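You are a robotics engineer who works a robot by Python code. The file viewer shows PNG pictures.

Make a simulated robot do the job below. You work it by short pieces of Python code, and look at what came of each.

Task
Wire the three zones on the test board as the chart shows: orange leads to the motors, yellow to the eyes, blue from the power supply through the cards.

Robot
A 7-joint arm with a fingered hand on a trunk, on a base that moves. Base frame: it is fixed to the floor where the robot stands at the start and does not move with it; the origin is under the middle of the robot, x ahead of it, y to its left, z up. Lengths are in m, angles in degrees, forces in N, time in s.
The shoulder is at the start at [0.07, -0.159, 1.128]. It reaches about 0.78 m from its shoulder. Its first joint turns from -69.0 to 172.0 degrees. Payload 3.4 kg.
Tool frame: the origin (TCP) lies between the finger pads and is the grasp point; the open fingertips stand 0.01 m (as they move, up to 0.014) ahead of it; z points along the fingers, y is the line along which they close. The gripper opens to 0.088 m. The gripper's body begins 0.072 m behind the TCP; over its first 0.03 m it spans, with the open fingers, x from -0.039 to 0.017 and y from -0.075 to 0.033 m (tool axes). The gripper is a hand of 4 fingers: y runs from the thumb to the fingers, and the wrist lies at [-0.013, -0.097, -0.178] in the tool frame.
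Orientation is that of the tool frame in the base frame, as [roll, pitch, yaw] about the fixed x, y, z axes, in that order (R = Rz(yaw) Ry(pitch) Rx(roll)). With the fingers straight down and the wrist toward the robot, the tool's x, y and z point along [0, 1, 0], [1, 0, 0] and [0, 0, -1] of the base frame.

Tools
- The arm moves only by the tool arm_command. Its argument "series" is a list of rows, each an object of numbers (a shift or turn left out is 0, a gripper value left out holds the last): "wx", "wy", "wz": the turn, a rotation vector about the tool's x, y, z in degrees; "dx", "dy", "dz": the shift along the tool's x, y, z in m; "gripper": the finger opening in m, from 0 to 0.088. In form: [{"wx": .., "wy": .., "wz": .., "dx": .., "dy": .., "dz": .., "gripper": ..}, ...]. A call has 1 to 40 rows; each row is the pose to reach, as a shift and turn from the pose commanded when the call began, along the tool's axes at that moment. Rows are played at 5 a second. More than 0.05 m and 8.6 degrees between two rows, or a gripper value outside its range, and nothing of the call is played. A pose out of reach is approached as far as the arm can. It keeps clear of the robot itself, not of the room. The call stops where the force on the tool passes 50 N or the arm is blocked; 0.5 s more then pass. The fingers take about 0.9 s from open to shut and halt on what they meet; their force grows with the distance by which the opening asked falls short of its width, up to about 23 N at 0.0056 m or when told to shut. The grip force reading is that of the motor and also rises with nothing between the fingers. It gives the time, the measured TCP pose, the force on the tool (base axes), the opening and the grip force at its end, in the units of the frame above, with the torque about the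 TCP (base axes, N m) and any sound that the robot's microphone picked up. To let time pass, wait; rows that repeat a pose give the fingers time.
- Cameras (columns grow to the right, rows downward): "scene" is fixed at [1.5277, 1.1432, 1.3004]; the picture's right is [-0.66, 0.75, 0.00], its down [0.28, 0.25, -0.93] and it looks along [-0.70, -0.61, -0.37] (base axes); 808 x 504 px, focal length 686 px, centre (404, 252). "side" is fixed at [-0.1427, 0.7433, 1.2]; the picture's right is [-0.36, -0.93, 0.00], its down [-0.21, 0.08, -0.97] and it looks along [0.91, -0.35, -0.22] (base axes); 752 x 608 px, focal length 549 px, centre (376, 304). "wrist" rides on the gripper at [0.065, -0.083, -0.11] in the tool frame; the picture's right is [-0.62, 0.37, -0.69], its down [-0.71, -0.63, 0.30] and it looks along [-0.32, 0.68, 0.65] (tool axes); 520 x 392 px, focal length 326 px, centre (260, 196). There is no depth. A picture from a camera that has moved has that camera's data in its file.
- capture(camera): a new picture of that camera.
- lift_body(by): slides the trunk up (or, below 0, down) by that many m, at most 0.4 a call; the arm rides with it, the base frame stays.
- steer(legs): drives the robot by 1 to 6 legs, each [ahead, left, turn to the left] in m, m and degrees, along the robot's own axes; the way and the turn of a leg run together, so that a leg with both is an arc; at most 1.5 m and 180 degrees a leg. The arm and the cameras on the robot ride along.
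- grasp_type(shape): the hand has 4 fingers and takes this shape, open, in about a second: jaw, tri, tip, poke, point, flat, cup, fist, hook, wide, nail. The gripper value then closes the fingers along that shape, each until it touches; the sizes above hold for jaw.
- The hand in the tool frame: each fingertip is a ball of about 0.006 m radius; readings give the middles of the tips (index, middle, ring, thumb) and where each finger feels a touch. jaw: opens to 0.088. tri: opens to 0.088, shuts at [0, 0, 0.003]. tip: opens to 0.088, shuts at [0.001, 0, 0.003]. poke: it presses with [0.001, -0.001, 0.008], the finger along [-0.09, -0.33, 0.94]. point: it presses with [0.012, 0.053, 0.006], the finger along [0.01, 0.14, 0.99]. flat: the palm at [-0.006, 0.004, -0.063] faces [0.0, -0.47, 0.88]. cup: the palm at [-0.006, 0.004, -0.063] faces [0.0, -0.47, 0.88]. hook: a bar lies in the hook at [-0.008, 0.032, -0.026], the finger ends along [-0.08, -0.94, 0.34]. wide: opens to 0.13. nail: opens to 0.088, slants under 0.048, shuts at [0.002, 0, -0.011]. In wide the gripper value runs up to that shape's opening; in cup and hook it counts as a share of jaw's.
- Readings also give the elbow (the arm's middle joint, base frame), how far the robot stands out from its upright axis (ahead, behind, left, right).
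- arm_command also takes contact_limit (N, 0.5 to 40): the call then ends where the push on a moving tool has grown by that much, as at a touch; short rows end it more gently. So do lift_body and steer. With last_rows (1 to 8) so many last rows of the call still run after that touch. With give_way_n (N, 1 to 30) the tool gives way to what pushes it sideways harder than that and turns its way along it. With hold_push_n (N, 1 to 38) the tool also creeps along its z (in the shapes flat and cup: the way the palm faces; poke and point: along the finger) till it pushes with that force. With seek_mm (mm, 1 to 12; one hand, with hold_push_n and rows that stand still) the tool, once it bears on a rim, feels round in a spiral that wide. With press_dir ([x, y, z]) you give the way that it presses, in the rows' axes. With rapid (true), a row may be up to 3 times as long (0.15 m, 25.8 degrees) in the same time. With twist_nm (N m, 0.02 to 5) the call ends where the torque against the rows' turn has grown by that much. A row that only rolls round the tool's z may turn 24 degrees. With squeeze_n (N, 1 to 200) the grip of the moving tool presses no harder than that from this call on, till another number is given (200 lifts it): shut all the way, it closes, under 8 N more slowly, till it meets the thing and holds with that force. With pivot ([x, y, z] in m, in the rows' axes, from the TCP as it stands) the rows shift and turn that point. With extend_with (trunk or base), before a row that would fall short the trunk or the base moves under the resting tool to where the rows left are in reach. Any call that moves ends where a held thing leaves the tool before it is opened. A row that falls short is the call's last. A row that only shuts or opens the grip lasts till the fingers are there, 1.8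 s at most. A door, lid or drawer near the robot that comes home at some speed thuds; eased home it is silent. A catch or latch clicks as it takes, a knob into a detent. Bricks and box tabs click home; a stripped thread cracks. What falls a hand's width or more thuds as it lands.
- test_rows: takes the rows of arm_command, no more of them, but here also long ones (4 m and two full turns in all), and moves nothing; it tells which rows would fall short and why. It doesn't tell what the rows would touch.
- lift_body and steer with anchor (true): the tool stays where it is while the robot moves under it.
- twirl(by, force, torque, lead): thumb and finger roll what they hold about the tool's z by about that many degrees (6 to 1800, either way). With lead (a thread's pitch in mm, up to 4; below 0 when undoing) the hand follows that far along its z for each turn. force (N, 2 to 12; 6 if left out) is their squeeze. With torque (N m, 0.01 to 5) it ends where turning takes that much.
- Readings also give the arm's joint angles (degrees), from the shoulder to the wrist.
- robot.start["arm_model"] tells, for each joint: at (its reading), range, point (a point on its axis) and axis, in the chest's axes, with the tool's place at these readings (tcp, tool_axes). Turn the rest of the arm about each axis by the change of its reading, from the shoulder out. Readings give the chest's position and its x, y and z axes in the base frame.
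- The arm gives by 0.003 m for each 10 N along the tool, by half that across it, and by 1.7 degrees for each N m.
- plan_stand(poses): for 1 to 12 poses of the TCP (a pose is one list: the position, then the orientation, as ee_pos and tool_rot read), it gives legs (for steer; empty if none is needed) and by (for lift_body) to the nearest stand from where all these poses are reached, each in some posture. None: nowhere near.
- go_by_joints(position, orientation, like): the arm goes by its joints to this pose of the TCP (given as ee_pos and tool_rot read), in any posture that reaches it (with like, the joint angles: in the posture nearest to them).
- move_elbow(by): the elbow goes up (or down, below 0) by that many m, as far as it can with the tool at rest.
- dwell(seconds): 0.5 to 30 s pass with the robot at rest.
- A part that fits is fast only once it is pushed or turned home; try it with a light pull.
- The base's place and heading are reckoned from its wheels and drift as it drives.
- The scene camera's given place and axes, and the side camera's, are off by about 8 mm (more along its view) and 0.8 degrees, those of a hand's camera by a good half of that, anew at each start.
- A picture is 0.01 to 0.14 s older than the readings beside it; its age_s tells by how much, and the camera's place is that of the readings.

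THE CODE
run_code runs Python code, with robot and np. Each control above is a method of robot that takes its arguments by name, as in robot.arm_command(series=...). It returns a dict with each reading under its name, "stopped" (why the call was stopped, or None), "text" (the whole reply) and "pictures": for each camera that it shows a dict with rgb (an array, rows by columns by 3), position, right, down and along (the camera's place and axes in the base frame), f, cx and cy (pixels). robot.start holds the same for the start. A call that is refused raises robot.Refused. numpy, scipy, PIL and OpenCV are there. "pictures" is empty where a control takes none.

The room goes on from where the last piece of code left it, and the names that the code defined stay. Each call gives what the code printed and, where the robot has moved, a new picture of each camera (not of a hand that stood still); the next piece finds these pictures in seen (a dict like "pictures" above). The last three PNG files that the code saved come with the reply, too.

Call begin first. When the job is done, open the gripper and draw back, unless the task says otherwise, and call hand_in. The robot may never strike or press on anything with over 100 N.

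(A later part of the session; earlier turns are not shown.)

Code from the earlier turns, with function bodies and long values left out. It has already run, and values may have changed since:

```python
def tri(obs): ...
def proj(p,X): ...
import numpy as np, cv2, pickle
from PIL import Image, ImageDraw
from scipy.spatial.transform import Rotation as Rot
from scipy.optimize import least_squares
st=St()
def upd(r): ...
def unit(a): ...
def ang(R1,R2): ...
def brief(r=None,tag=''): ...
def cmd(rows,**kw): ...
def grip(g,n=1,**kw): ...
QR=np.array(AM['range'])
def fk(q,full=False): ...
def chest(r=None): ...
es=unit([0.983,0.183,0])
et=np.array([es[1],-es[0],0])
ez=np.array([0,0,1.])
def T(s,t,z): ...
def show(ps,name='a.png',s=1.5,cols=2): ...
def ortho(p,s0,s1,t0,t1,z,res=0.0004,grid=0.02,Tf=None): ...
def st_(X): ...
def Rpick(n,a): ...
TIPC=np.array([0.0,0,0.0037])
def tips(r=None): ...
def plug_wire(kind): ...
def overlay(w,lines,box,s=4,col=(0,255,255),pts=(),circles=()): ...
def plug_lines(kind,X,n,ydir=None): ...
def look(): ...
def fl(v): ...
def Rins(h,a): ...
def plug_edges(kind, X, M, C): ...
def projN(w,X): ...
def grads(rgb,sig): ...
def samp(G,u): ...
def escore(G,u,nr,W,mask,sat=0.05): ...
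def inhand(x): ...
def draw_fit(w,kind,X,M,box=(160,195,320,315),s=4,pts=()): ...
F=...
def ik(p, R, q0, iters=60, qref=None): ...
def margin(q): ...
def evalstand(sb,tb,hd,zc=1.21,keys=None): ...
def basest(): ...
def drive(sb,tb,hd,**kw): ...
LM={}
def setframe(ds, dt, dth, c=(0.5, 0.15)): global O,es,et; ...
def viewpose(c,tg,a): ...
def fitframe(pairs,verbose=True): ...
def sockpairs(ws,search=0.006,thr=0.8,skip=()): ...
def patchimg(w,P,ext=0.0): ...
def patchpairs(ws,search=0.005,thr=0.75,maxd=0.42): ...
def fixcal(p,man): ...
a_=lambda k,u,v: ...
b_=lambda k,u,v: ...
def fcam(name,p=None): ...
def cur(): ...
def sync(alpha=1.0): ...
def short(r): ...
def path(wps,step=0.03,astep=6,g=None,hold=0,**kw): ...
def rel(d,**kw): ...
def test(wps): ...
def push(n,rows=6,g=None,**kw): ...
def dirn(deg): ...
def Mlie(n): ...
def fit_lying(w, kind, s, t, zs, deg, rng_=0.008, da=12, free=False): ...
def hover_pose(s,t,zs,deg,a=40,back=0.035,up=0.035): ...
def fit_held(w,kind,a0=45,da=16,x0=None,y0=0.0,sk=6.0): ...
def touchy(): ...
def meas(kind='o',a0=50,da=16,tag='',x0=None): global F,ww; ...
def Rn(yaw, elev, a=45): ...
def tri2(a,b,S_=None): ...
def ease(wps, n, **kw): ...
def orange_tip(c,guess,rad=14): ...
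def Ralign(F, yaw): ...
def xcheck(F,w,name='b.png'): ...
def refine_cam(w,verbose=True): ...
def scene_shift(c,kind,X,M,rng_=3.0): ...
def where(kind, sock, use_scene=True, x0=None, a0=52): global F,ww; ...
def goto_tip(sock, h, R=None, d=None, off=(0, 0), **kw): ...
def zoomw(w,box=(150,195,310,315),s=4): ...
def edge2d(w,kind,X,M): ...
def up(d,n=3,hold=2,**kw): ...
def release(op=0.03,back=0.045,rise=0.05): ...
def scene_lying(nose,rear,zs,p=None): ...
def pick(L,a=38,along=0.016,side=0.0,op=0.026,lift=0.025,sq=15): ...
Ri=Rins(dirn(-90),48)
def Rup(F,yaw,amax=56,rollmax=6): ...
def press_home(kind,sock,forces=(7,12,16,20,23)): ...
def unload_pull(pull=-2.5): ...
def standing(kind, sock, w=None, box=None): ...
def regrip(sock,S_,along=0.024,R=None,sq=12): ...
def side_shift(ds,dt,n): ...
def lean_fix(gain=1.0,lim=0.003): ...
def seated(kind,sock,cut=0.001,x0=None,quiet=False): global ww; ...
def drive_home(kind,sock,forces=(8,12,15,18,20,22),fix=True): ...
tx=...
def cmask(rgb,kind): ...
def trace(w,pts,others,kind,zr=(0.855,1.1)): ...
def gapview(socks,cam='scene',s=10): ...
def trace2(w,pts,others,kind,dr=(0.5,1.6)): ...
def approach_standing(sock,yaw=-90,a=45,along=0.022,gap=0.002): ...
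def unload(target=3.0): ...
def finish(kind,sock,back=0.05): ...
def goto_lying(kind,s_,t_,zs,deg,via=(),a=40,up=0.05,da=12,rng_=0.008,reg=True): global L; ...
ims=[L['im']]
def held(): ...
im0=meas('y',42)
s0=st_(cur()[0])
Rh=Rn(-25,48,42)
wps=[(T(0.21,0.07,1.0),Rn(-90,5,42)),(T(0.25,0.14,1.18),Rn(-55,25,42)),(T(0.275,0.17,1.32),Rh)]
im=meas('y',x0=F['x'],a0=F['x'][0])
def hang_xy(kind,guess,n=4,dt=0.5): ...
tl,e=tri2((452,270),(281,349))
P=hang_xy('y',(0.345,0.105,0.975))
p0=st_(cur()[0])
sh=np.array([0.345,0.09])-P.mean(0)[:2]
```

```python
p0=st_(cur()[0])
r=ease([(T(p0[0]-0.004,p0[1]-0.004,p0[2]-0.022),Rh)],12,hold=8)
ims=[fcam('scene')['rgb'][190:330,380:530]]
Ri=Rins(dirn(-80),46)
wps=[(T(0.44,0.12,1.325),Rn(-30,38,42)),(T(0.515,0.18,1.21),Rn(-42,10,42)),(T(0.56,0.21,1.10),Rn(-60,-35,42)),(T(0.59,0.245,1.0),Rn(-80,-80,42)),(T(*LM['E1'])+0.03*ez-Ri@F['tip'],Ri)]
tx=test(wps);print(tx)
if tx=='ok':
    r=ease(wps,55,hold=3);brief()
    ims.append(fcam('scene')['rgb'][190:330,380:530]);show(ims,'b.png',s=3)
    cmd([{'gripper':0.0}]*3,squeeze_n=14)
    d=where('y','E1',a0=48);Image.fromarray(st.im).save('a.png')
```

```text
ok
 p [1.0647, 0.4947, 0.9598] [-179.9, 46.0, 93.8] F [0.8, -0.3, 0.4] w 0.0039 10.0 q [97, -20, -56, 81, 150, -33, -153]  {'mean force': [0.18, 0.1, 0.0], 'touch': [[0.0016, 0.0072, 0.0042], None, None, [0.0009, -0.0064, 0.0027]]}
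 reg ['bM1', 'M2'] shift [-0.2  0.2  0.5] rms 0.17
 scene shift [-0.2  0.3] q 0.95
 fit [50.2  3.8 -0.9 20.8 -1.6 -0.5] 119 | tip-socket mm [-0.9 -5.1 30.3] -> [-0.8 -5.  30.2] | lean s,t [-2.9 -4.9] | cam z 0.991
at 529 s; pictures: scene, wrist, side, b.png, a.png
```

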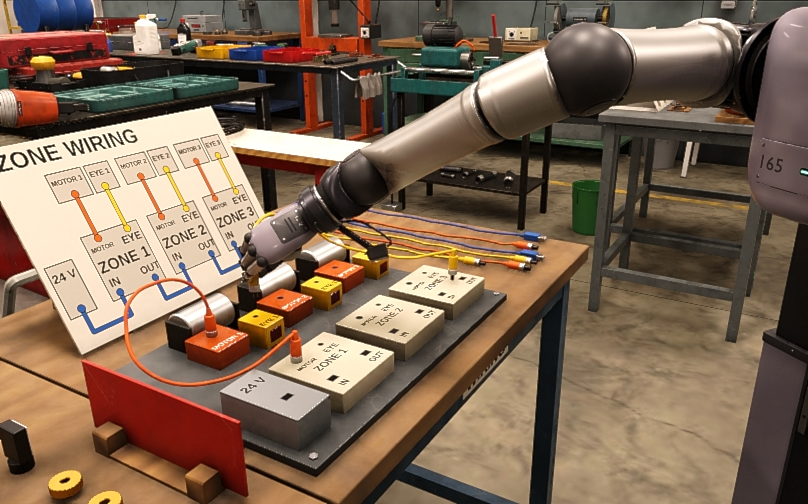

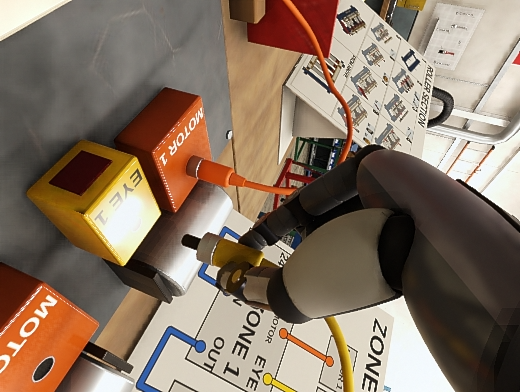

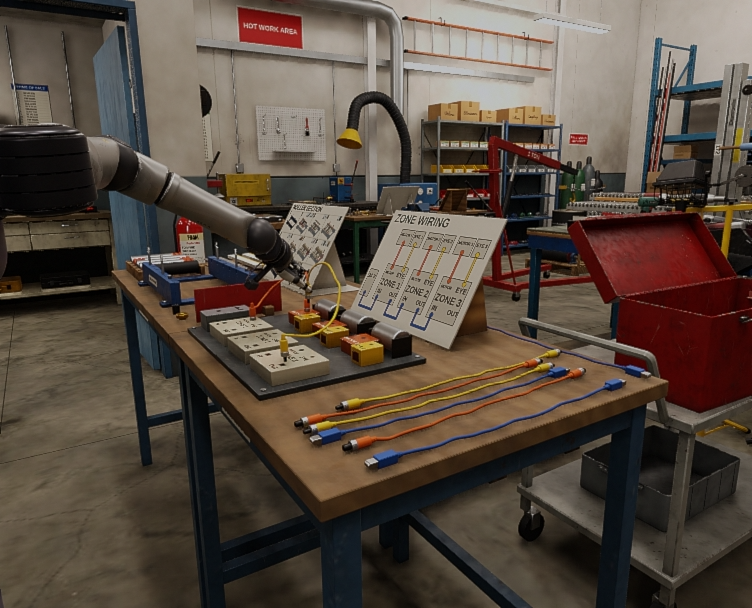

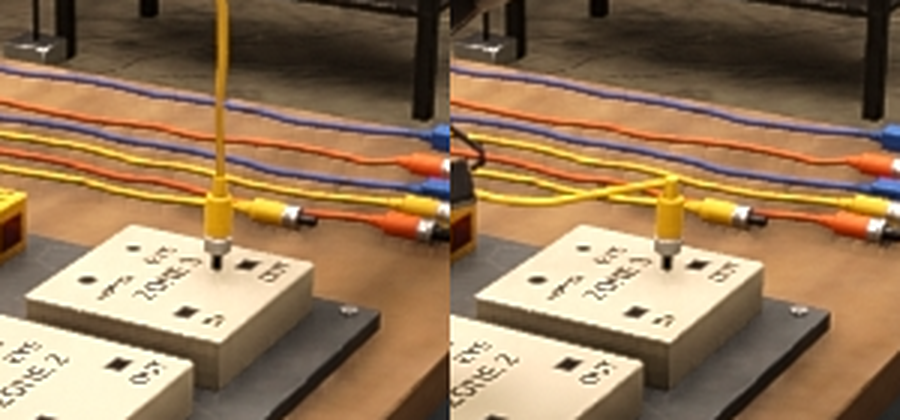

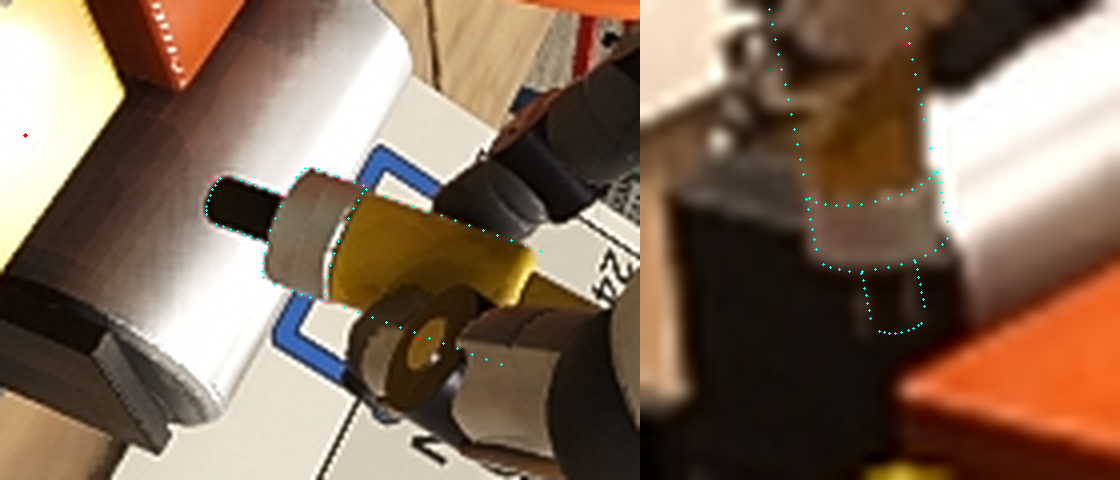

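```python
def align(kind,sock,yaw,amax=56,tol=0.0008,use_scene=True):
    ims=[]
    R=Rup(F,yaw,amax);p,Rc=cur();tip=p+Rc@F['tip'];tip2=tip-st.d[0]*es-st.d[1]*et+(0.009-st.d[2])*ez
    tx=test([(tip2-R@F['tip'],R),(tip2-R@F['tip']-0.025*ez,R)])
    if tx!='ok': print(tx);return False
    goto_tip(sock,0.009,R);where(kind,sock,x0=F['x'],a0=F['x'][0],use_scene=use_scene);ims.append(st.im)
    for i in range(3):
        R=None
        if i==0 and np.abs(st.n[:2]).max()>np.radians(3): R=Rup(F,yaw,amax)
        goto_tip(sock,0.005,R);where(kind,sock,x0=F['x'],a0=F['x'][0],use_scene=use_scene)
        if np.hypot(*st.d[:2])<tol: break
    ims.append(st.im);Image.fromarray(np.vstack(ims)[::,::]).resize((ims[0].shape[1]*3//4,720),Image.LANCZOS).save('a.png')
    return np.hypot(*st.d[:2])<tol*1.5
ok=align('y','E1',-80);print(ok);brief()
```

```text
would fall short: row 1, 2 (row 1: joint 2, 5 at its end (1 is at the shoulder); short by 0.004 m and 1.0 degrees; another posture of the arm reaches the last pose; with extend_with the robot looks for a place from which the rows are in reach)

False
 p [1.0647, 0.4946, 0.9599] [180.0, 46.0, 93.7] F [0.2, 0.6, 0.2] w 0.0037 6.2 q [97, -20, -56, 81, 150, -33, -153]  {'mean force': [0.15, -0.05, -0.13], 'touch': [[0.0008, 0.0067, 0.0038], None, None, [0.0014, -0.0083, 0.004]]}
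at 529 s; pictures: scene, wrist, side
```

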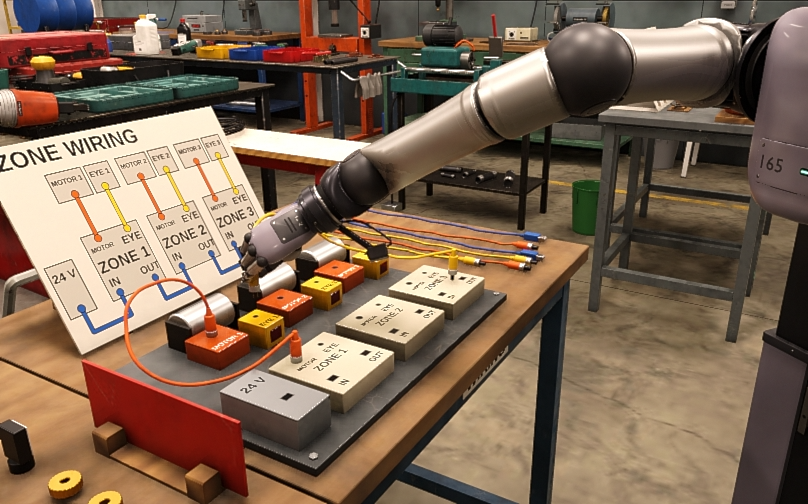

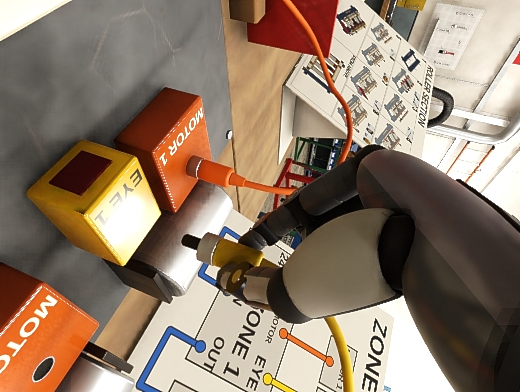

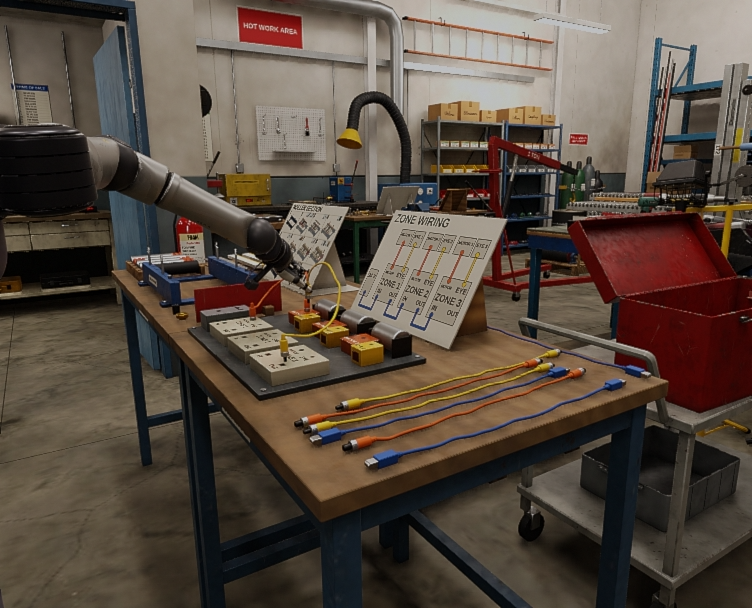

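```python
def elbow(by):
    r=upd(robot.move_elbow(by=by));print('elbow',r['elbow'],[int(a) for a in r['joint angles']],r['stopped'] or '');return r
print(st.r['elbow']);elbow(0.2);brief()
d=where('y','E1',x0=F['x'],a0=F['x'][0])
ok=align('y','E1',-80);print(ok);brief()
```

```text
[0.8816, 0.8512, 1.2333]
elbow [0.8752, 0.8307, 1.2621] [104, -15, -44, 81, 152, -28, -167] 
 p [1.064, 0.4945, 0.9604] [-179.8, 46.0, 93.8] F [-0.8, 0.2, -0.3] w 0.0044 6.5 q [104, -15, -44, 82, 152, -29, -168]  {'touch': [[0.0001, 0.0063, 0.0046], None, None, [0.0008, -0.0085, 0.0024]], 'out of reach, approached as far as the arm can': 'row 1'}
 reg ['bM1', 'M2'] shift [-0.2  0.2 -0.2] rms 0.16
 scene shift [0.2 0.5] q 0.91
 fit [49.6  3.2 -1.  20.8 -1.7 -0.4] 118 | tip-socket mm [-1.7 -4.8 30.1] -> [-1.8 -4.9 30.1] | lean s,t [-2.5 -4.1] | cam z 0.991
would fall short: row 2 (row 2: joint 2, 5 at its end (1 is at the shoulder); short by 0.026 m and 1.0 degrees; another posture of the arm reaches the last pose; with extend_with the robot looks for a place from which the rows are in reach)

False
 p [1.064, 0.4945, 0.9604] [-179.8, 46.0, 93.8] F [-0.8, 0.2, -0.3] w 0.0044 6.5 q [104, -15, -44, 82, 152, -29, -168]  {'touch': [[0.0001, 0.0063, 0.0046], None, None, [0.0008, -0.0085, 0.0024]], 'out of reach, approached as far as the arm can': 'row 1'}
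at 530 s; pictures: scene, wrist, side
```

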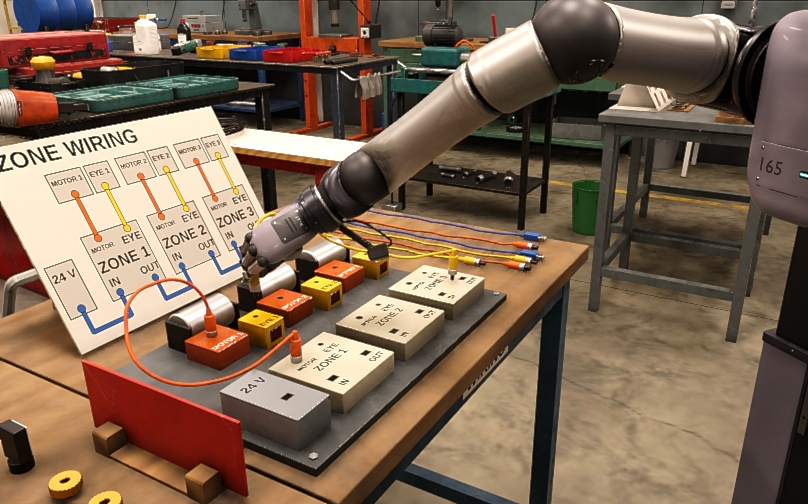

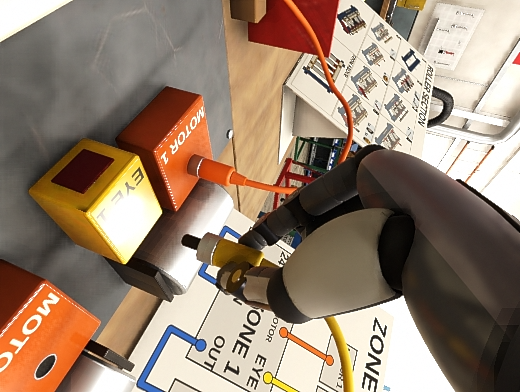

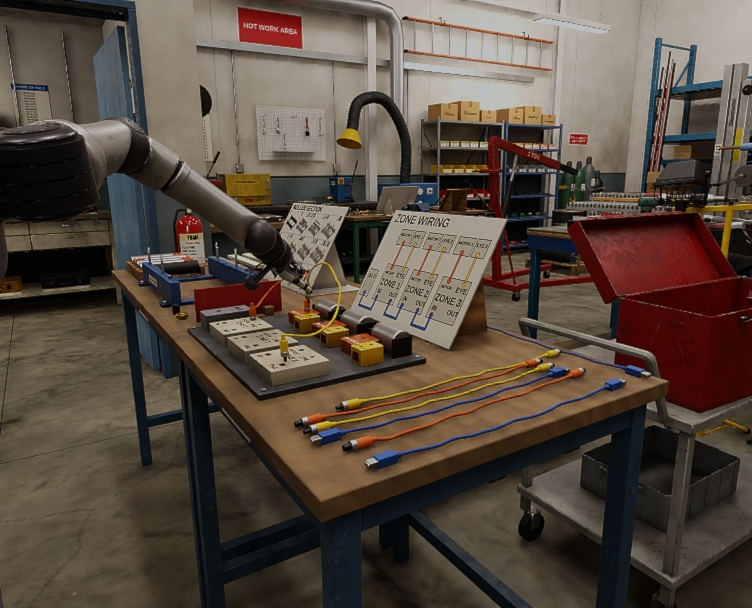

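```python
def tochest(p,R):
    c,Rc=chest();return Rc.T@(p-c),Rc.T@R
def straight_pose(ptgt,Rpref):
    q0=np.array(st.r['joint angles']);pc,Rc=tochest(ptgt,Rpref)
    def f(q):
        p,R=fk(q);return np.r_[(p-pc)/0.002,q[5]/0.3,np.degrees(Rot.from_matrix(R@Rc.T).as_rotvec())/10,(q-q0)/60]
    o=least_squares(f,q0,bounds=(QR[:,0]+3,QR[:,1]-3));q=o.x;p,R=fk(q);c,Rch=chest()
    return q,c+Rch@p,Rch@R
p,R=cur();q,pp,RR=straight_pose(p+0.05*ez,R);print(np.round(q),st_(pp),ang(R,RR),np.array([es,et,ez])@RR@F['n'])
print(test([(p+0.04*ez,R),(pp,RR)]))
for wp in [(T(0.56,0.21,1.10),Rn(-60,-35,42)),(T(0.58,0.23,1.04),Rn(-70,-60,42))]:
    pc,Rc=tochest(*wp)
    for seed in ([110,-10,-50,80,120,-50,-100],[130,10,-10,90,60,-30,-90],[130,20,0,90,0,-20,-70]):
        print(np.round(ik(pc,Rc,seed)[0]))
```

```text
[ 122.    2.  -19.   77.  126.   -0. -169.] [0.6012 0.2559 1.01  ] 10.67872389048139 [-0.1597 -0.1725 -0.972 ]
ok
[132.   9. -36.  74.  68. -54. -69.]
[135.  14. -29.  74.  59. -49. -66.]
[141.  30.  -9.  74.  23. -38. -48.]
[130.   9. -24.  78.  63. -27. -90.]
[132.  16. -16.  78.  46. -22. -81.]
[134.  26.  -5.  78.   9. -17. -55.]
at 530 s; pictures: scene, wrist, side
```

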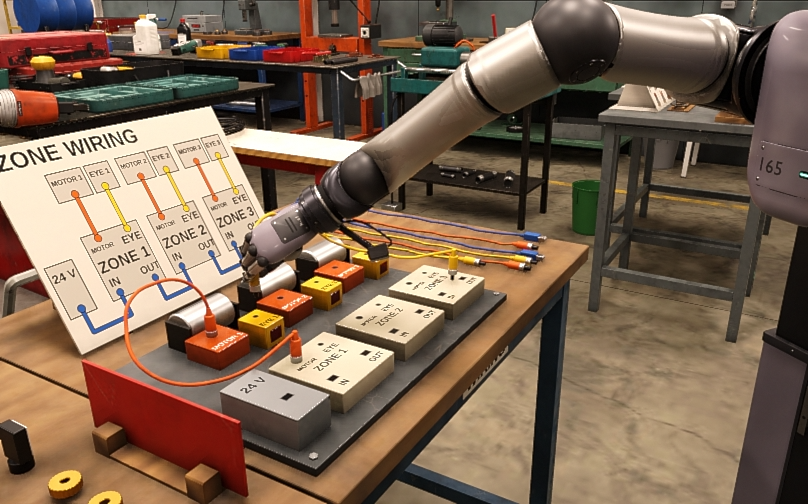

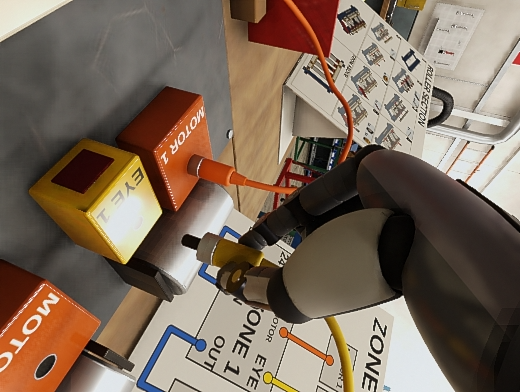

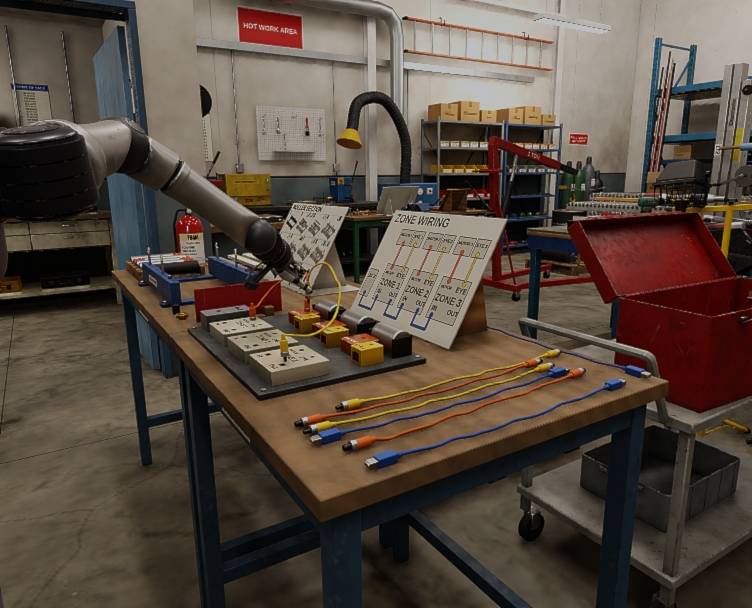

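```python
p,R=cur()
r=ease([(p+0.03*ez,R),(T(0.58,0.23,1.04),Rn(-70,-60,42))],14,hold=1);brief()
elbow(0.25);sync();brief()
Ri=Rup(F,-80);wps=[(T(0.59,0.25,0.99),Rn(-80,-85,46)),(T(*LM['E1'])+0.025*ez-Ri@F['tip'],Ri)]
print(test(wps+[(wps[-1][0]-0.04*ez,Ri)]))
```

```text
p [1.0388, 0.5143, 1.0385] [179.9, 12.2, 83.8] F [0.4, -0.4, 0.3] w 0.0044 5.8 q [125, 1, -35, 78, 80, -36, -96]  {'touch': [[0.0018, 0.0055, 0.0047], None, None, [0.0008, -0.0089, 0.004]]}
elbow [0.787, 0.7458, 1.3734] [130, 10, -21, 78, 59, -25, -88] 
 p [1.0373, 0.5155, 1.0397] [-180.0, 12.1, 83.8] F [0.2, -0.1, 0.6] w 0.0044 5.8 q [130, 10, -22, 78, 60, -26, -88]  {'touch': [[0.0011, 0.0059, 0.0039], None, None, [0.001, -0.0078, 0.003]], 'out of reach, approached as far as the arm can': 'row 1'}
ok
at 534 s; pictures: scene, wrist, side
```

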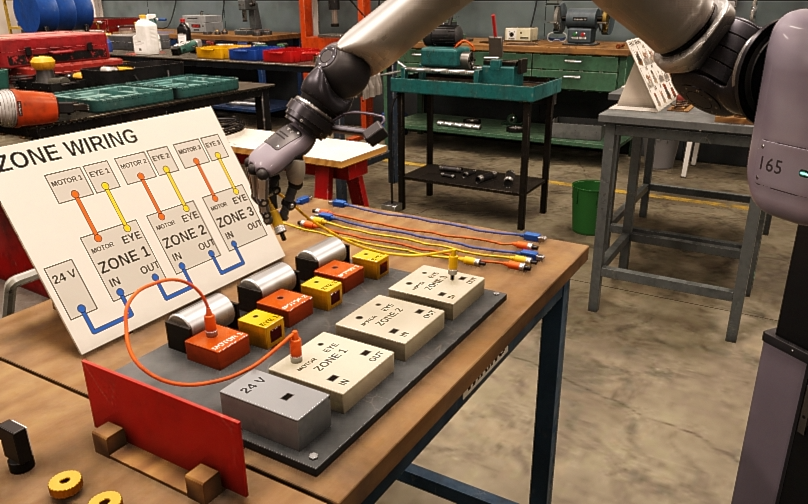

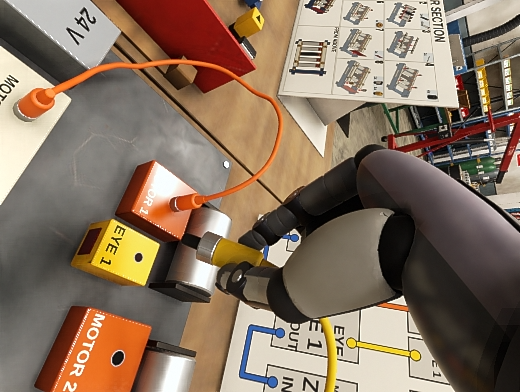

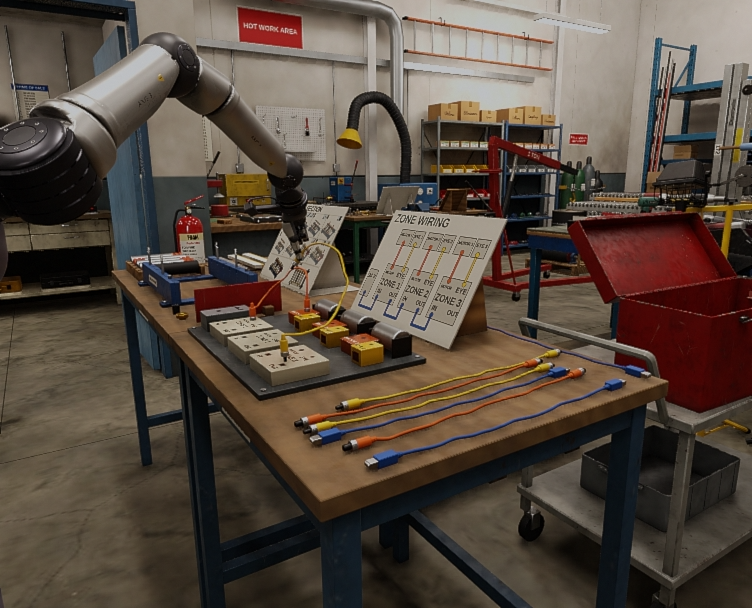

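```python
r=ease(wps,16,hold=3);brief()
d=where('y','E1',x0=F['x'],a0=F['x'][0])
ok=align('y','E1',-80);print(ok);brief()
```

```text
p [1.0647, 0.4906, 0.9542] [174.9, 49.3, 90.1] F [0.1, -0.3, -0.6] w 0.0044 6.2 q [112, 39, 23, 83, 15, 33, -109]  {'mean force': [0.3, -0.11, -0.18], 'touch': [[0.0011, 0.0053, 0.0043], None, None, [0.001, -0.0085, 0.0025]]}
 reg ['bM1', 'E1'] shift [-0.1  0.1 -0.1] rms 0.37
 scene shift [ 0.  -0.3] q 0.91
 fit [51.   2.4 -1.1 21.  -1.7 -0.6] 124 | tip-socket mm [ 0.8  0.4 24.3] -> [ 0.8  0.4 24.4] | lean s,t [ 1.3 -1.3] | cam z 0.973
 reg ['bM1', 'E1'] shift [-0.5  0.6 -0.7] rms 0.4
 scene shift [-0.7  0. ] q 1.12
 fit [50.4  2.7 -0.6 21.1 -1.6 -0.4] 103 | tip-socket mm [-0.4 -0.5  8.9] -> [-0.1  0.   8.7] | lean s,t [-0.1  0.5] | cam z 0.955
 reg ['bM1', 'E1'] shift [-0.4  1.3  0.6] rms 0.41
 scene shift [-0.7  0.2] q 1.2
 fit [51.5  2.2 -1.1 21.2 -1.7 -0.8] 104 | tip-socket mm [ 0.1 -0.9  5.8] -> [ 0.3 -0.4  5.7] | lean s,t [ 0.6 -0.5] | cam z 0.952
True
 p [1.0644, 0.4934, 0.9354] [175.9, 50.9, 90.2] F [0.1, 0.4, 0.4] w 0.0043 6.6 q [108, 38, 25, 81, 14, 36, -108]  {'mean force': [-0.29, 0.04, -0.33], 'touch': [[0.0012, 0.0056, 0.0035], None, None, [0.0007, -0.0086, 0.0033]]}
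at 541 s; pictures: scene, wrist, side, a.png
```

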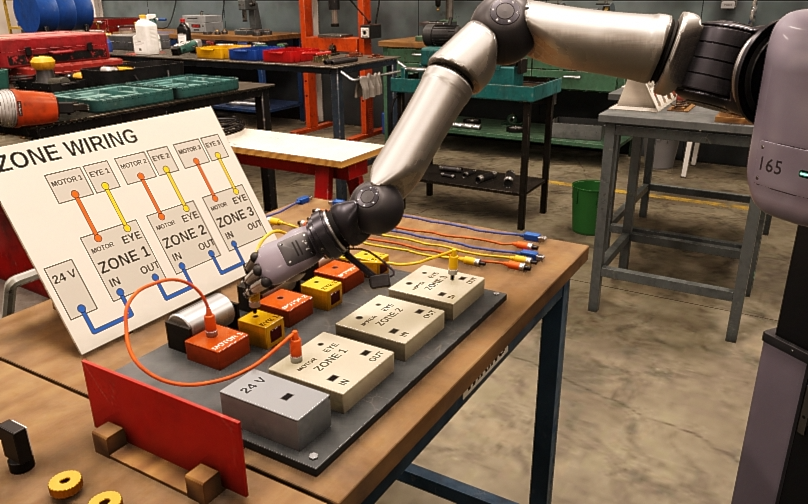

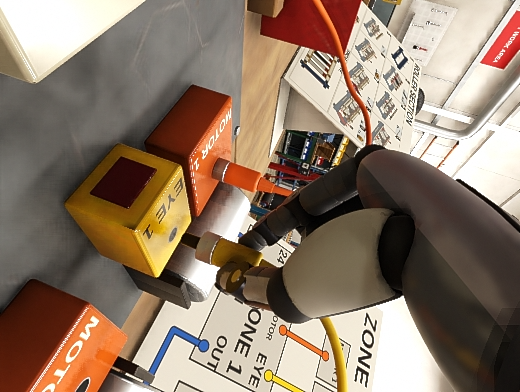

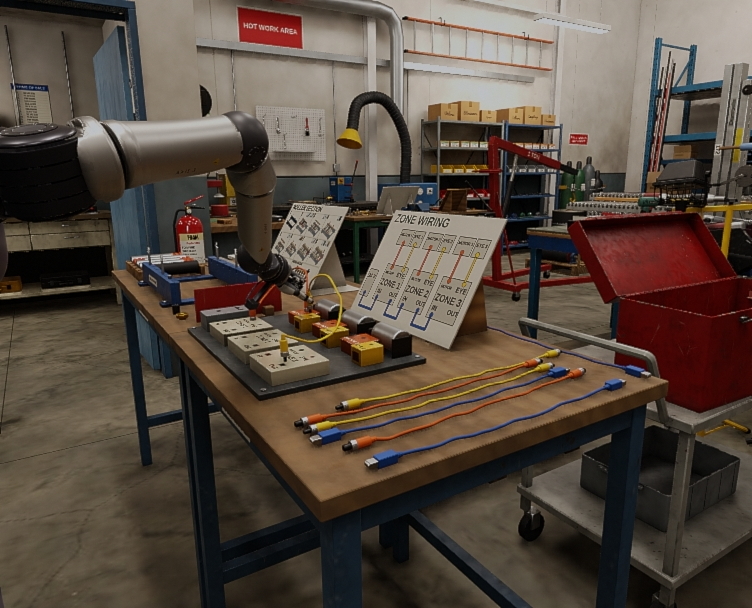

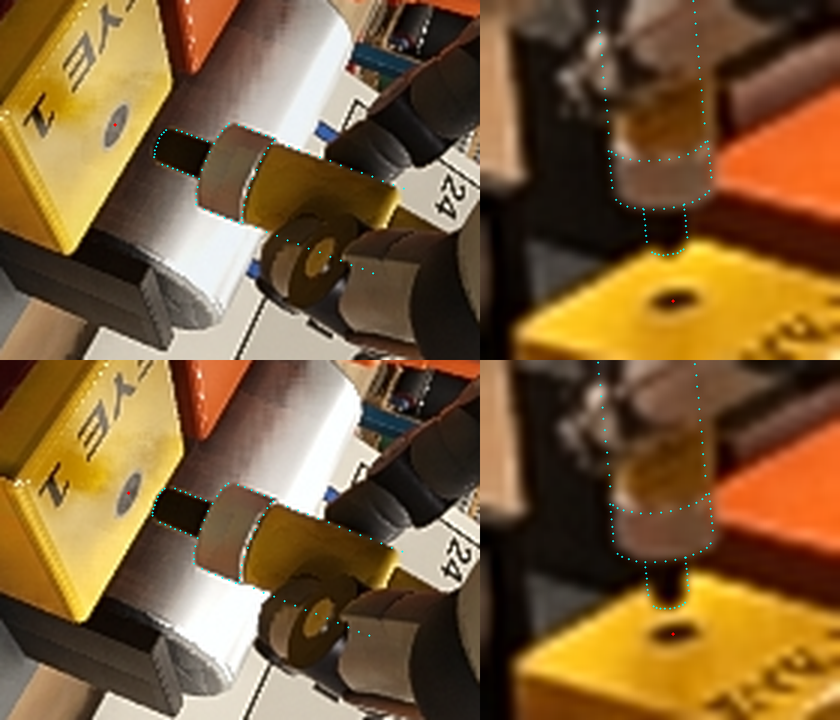

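```python
def drive_home(kind,sock,forces=(7,11,14,17,19,21),fix=True):
    im=None;heard=None
    for n in forces:
        d=lean_fix(0.8,0.002) if fix else np.zeros(2)
        p,R=cur();v=R.T@(d[0]*es+d[1]*et)
        r=cmd([dict(dx=float(v[0]*f),dy=float(v[1]*f),dz=float(v[2]*f)) for f in(0.5,)+(1,)*9],hold_push_n=n,press_dir=fl(R.T@-ez),squeeze_n=20 if n<10 else 40);sync()
        f=np.array([es,et,ez])@r['mean force'];print(n,'N shift',np.round(d*1e3,1),'F',np.round(f,1),r.get('heard') or '',r['stopped'] or '')
        im=seated(kind,sock,cut=max(st.d[2]-0.003,0.0005),x0=st.G['x']);heard=heard or r.get('heard')
        if st.d[2]<0.0007 and (heard or n>=14) and st.G['score']>40: return True,im
        if r['stopped'] or st.G['x'][3]<11 or np.abs(st.n[:2]).max()>0.2 or st.d[2]>0.0088: break
    return False,im
def insert(kind,sock):
    goto_tip(sock,0.002)
    r=push(3.5,14,squeeze_n=16);print('3.5 N',r.get('mean force'),r.get('heard') or '')
    im0=seated(kind,sock,cut=0.005,x0=F['x']-[0,0,0,1,0,0])
    if st.d[2]>0.0092: show([im0],s=1);print('on the rim');return False
    ok,im=drive_home(kind,sock);ims=[im0,im]
    if ok: ims.append(finish(kind,sock))
    show(ims,s=0.8,cols=3);return ok
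print(insert('y','E1'))
```

```text
3.5 N [-0.23, 0.32, 1.82] 
   fit [51.7  2.9 -1.4 20.9 -2.5 -0.4] 68 | gap 7.0 off [-0. -0.] | lean [-0.1 -0.6]
7 N shift [-0.  -0.3] F [ 0.4 -0.4  5.3]  
   fit [49.5  3.1 -1.1 19.8 -1.9 -0.6] 64 | gap 5.4 off [ 0.1 -0.1] | lean [-0.5  1.5]
11 N shift [-0.2  0.6] F [ 0.2 -0.3  9.9]  
   fit [50.   2.4 -0.4 19.2 -1.7 -0.7] 55 | gap 4.6 off [ 0.3 -0.1] | lean [0.3 1.4]
14 N shift [0.1 0.5] F [-0.1  0.2 11.2] snap 
   fit [52.9  4.   0.4 19.1 -2.1 -0.1] 55 | gap -0.2 off [-0.1  0.2] | lean [-0.6 -1.6]
 standing E1 lean [2.3 3.3] gap mm 1.0 [-0.3 -0.4] 61
True
at 560 s; pictures: scene, wrist, side, a.png
```

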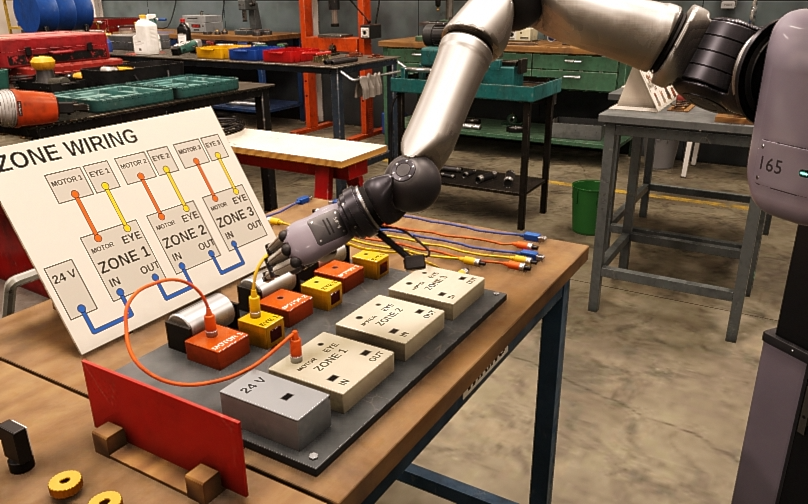

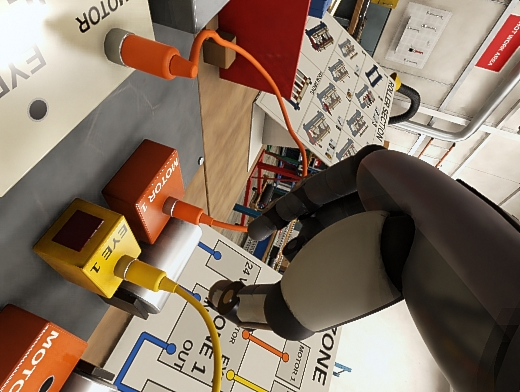

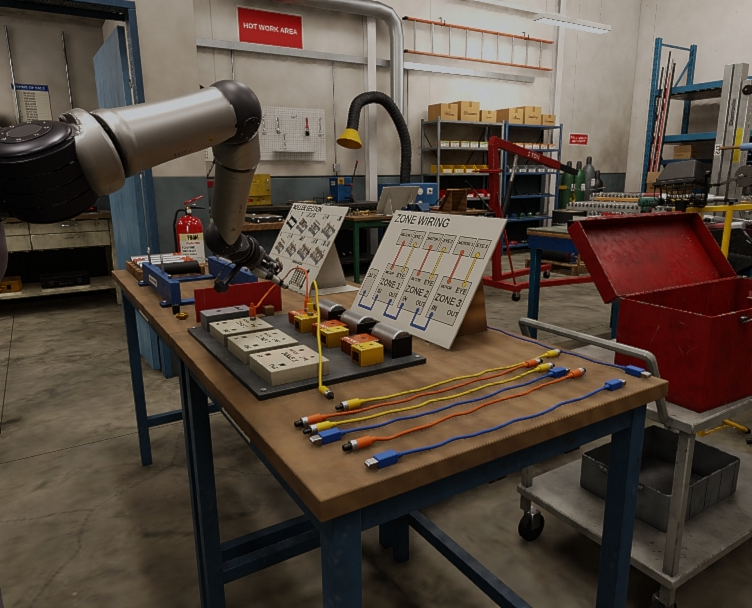

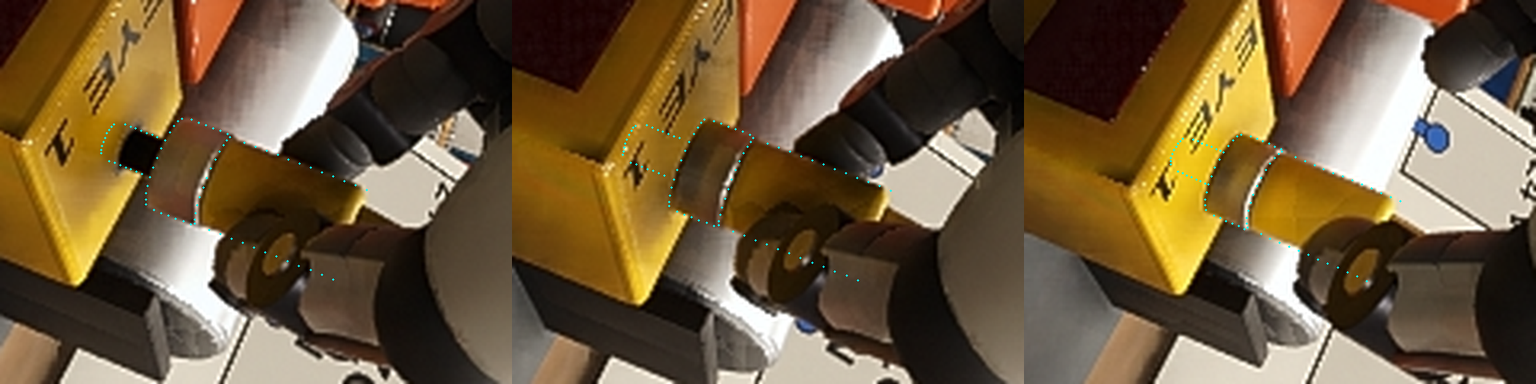

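```python
pp,RR=viewpose((0.19,0.04,1.10),(0.27,0.16,0.86),60)
wps=[(T(0.58,0.12,1.06),Rins(dirn(-85),25)),(T(0.40,0.10,1.07),Rins(dirn(-90),0)),(pp,RR)];print(st_(pp),test(wps))
path(wps,hold=2);brief();w=refine_cam(look())
Image.fromarray(ortho(w,0.16,0.40,0.02,0.22,0.857,res=0.0004,grid=0.02)).save('a.png')
```

```text
[0.2155 0.1252 0.9763] ok
 p [0.6574, 0.5315, 0.9779] [-143.5, 10.5, 119.4] F [0.4, -0.1, 0.7] w 0.0271 0.1 q [150, 21, -52, 121, 47, -21, -149]  {'mean force': [-0.11, -0.24, 0.08]}
 reg ['tM3', 'tE3', 'tZ3', 'tI3', 'tO3', 'cM3', 'IN3', 'OUT3'] shift [0.6 0.9 0.2] rms 0.16
at 565 s; pictures: scene, wrist, side, a.png
```

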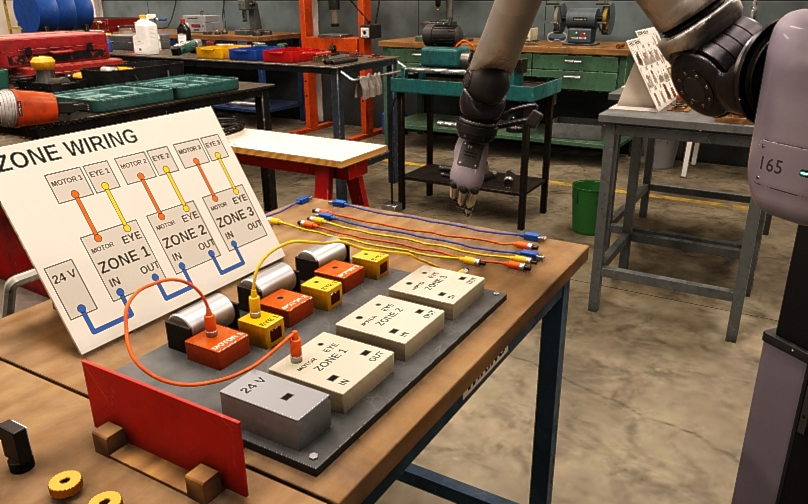

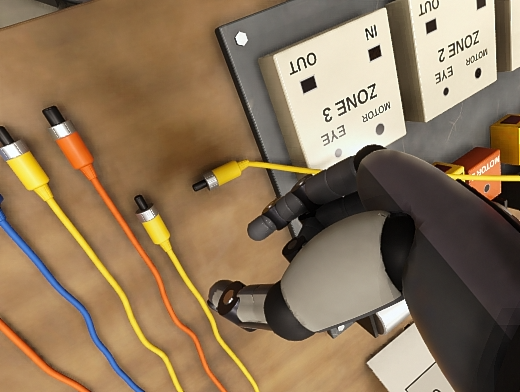

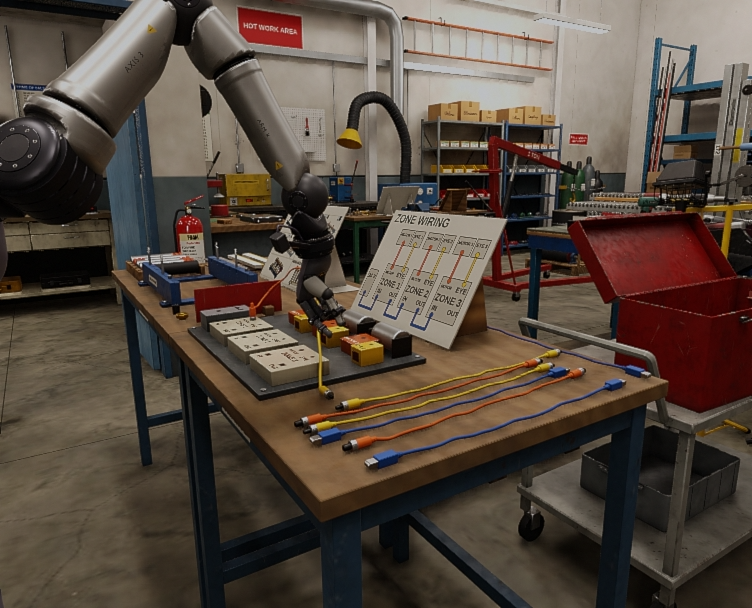

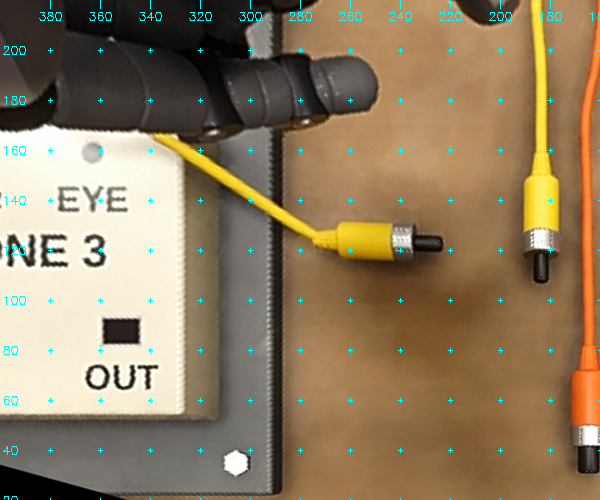

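```python
L=fit_lying(w,'y',0.249,0.1235,0.85,-179)
c=L['X']-0.02*L['n']
for a in(90,75):
    R=Rpick(L['n']*[1,1,0],a)
    wps=[(T(0.24,0.10,0.98),Rpick(dirn(-130),90)),(c+0.07*ez,R),(c,R),(c+0.07*ez,R),(T(0.36,0.11,0.95),Rpick(dirn(-130),a)),(T(0.37,0.115,0.90),Rpick(dirn(-110),40))]
    print(a,test(wps))
```

```text
lying [ 249.6  123.8 -177.     1.     0.    -0.1] score 82
90 ok
75 ok
at 565 s; pictures: scene, wrist, side
```

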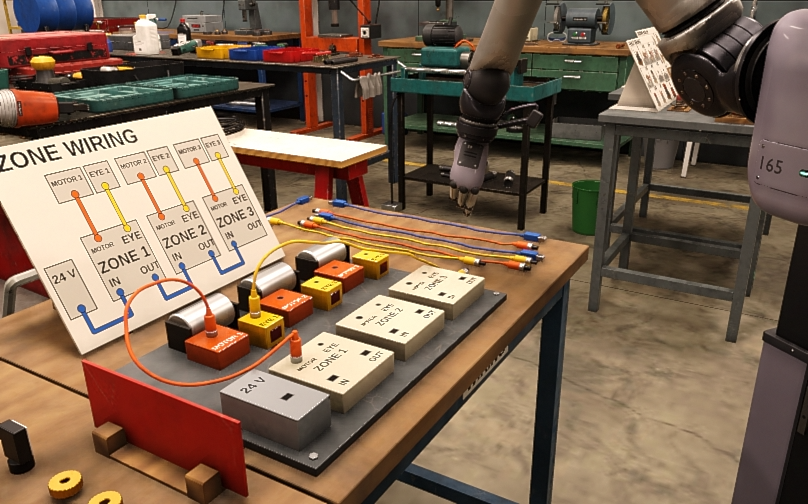

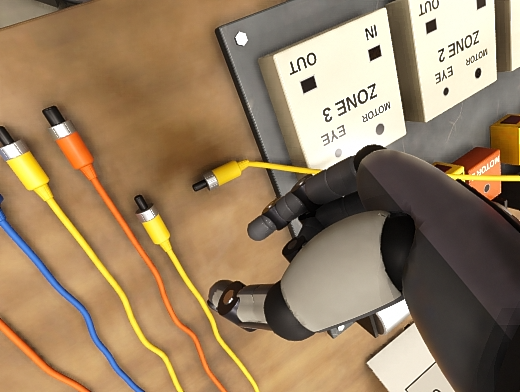

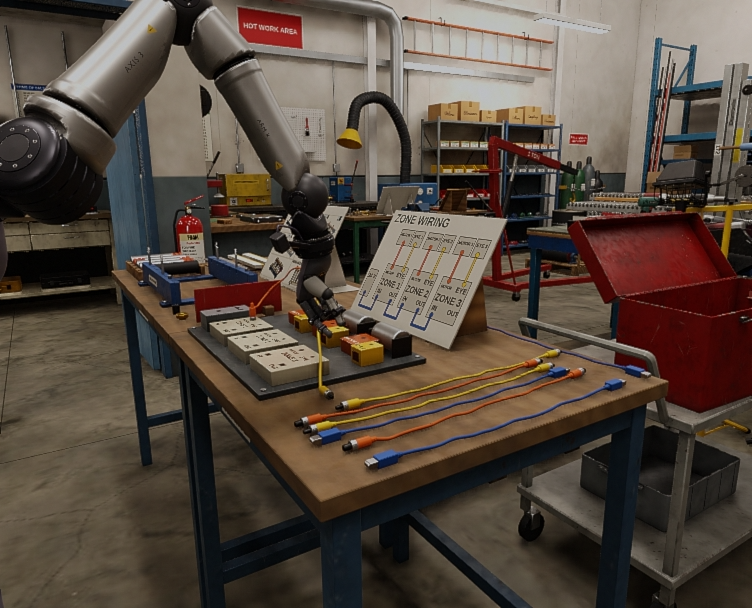

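```python
def pick(L,a=38,along=0.020,side=0.0,op=0.026,lift=0.025,sq=15,above=0.022):
    n=unit(L['n']*[1,1,0]);R=Rpick(n,a);c=L['X']-along*L['n']+side*R[:,1]
    tx=test([(c-R@TIPC+above*ez,R),(c-R@TIPC,R)])
    if tx!='ok': print(tx);return False
    grip(op)
    r=path([(c-R@TIPC+above*ez,R)],step=0.012)
    r=path([(c-R@TIPC+0.0025*ez,R)],step=0.004,contact_limit=5)
    if r['stopped']:
        print('early touch',np.round(tips()[[0,3],2]-c[2],4),r.get('touch'))
        if tips()[[0,3],2].min()-c[2]>0.005: return False
    r=push(3,9);print('down',np.round(tips()[[0,3],2]-c[2],4),r.get('mean force'),[t_ is not None for t_ in r.get('touch',[])])
    if tips()[[0,3],2].mean()-c[2]>0.004: print('not down');return False
    return close_lift(lift,sq)
def close_lift(lift=0.025,sq=15):
    r=push(3,4,g=0.0,squeeze_n=6)
    r=cmd([{'gripper':0.0}]*3,squeeze_n=min(sq,12))
    r=rel([0,0,lift],step=0.006)
    if r['stopped']: return False
    r=cmd([{'gripper':0.0}]*3,squeeze_n=sq);print('lifted',r['gripper_width'],r['gripper_force'],r.get('touch'))
    return held()
R=Rpick(L['n']*[1,1,0],80)
path([(T(0.24,0.10,0.98),Rpick(dirn(-130),90)),(c+0.06*ez,R)],hold=2);brief()
ok=pick(L,a=80,along=0.018,sq=12,lift=0.04);print(ok);brief()
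```

```text
p [0.6953, 0.5409, 0.9188] [179.9, -10.4, -169.1] F [0.3, -0.8, -0.1] w 0.0271 0.1 q [129, 47, -21, 79, -12, -75, -160]  {'mean force': [-0.02, -0.47, 0.02]}
down [0.0005 0.0022] [-0.1, -0.05, 1.55] [False, False, False, True]
lifted 0.0049 5.2 [[-0.0002, 0.0075, 0.0032], None, None, [0.0006, -0.0078, 0.0027]]
True
 p [0.6924, 0.5401, 0.8999] [179.9, -10.4, -169.1] F [0.3, -0.3, -0.3] w 0.0049 5.2 q [125, 49, -18, 78, -12, -74, -160]  {'mean force': [0.25, 0.26, 0.05], 'touch': [[-0.0002, 0.0075, 0.0032], None, None, [0.0006, -0.0078, 0.0027]]}
at 579 s; pictures: scene, wrist, side
```

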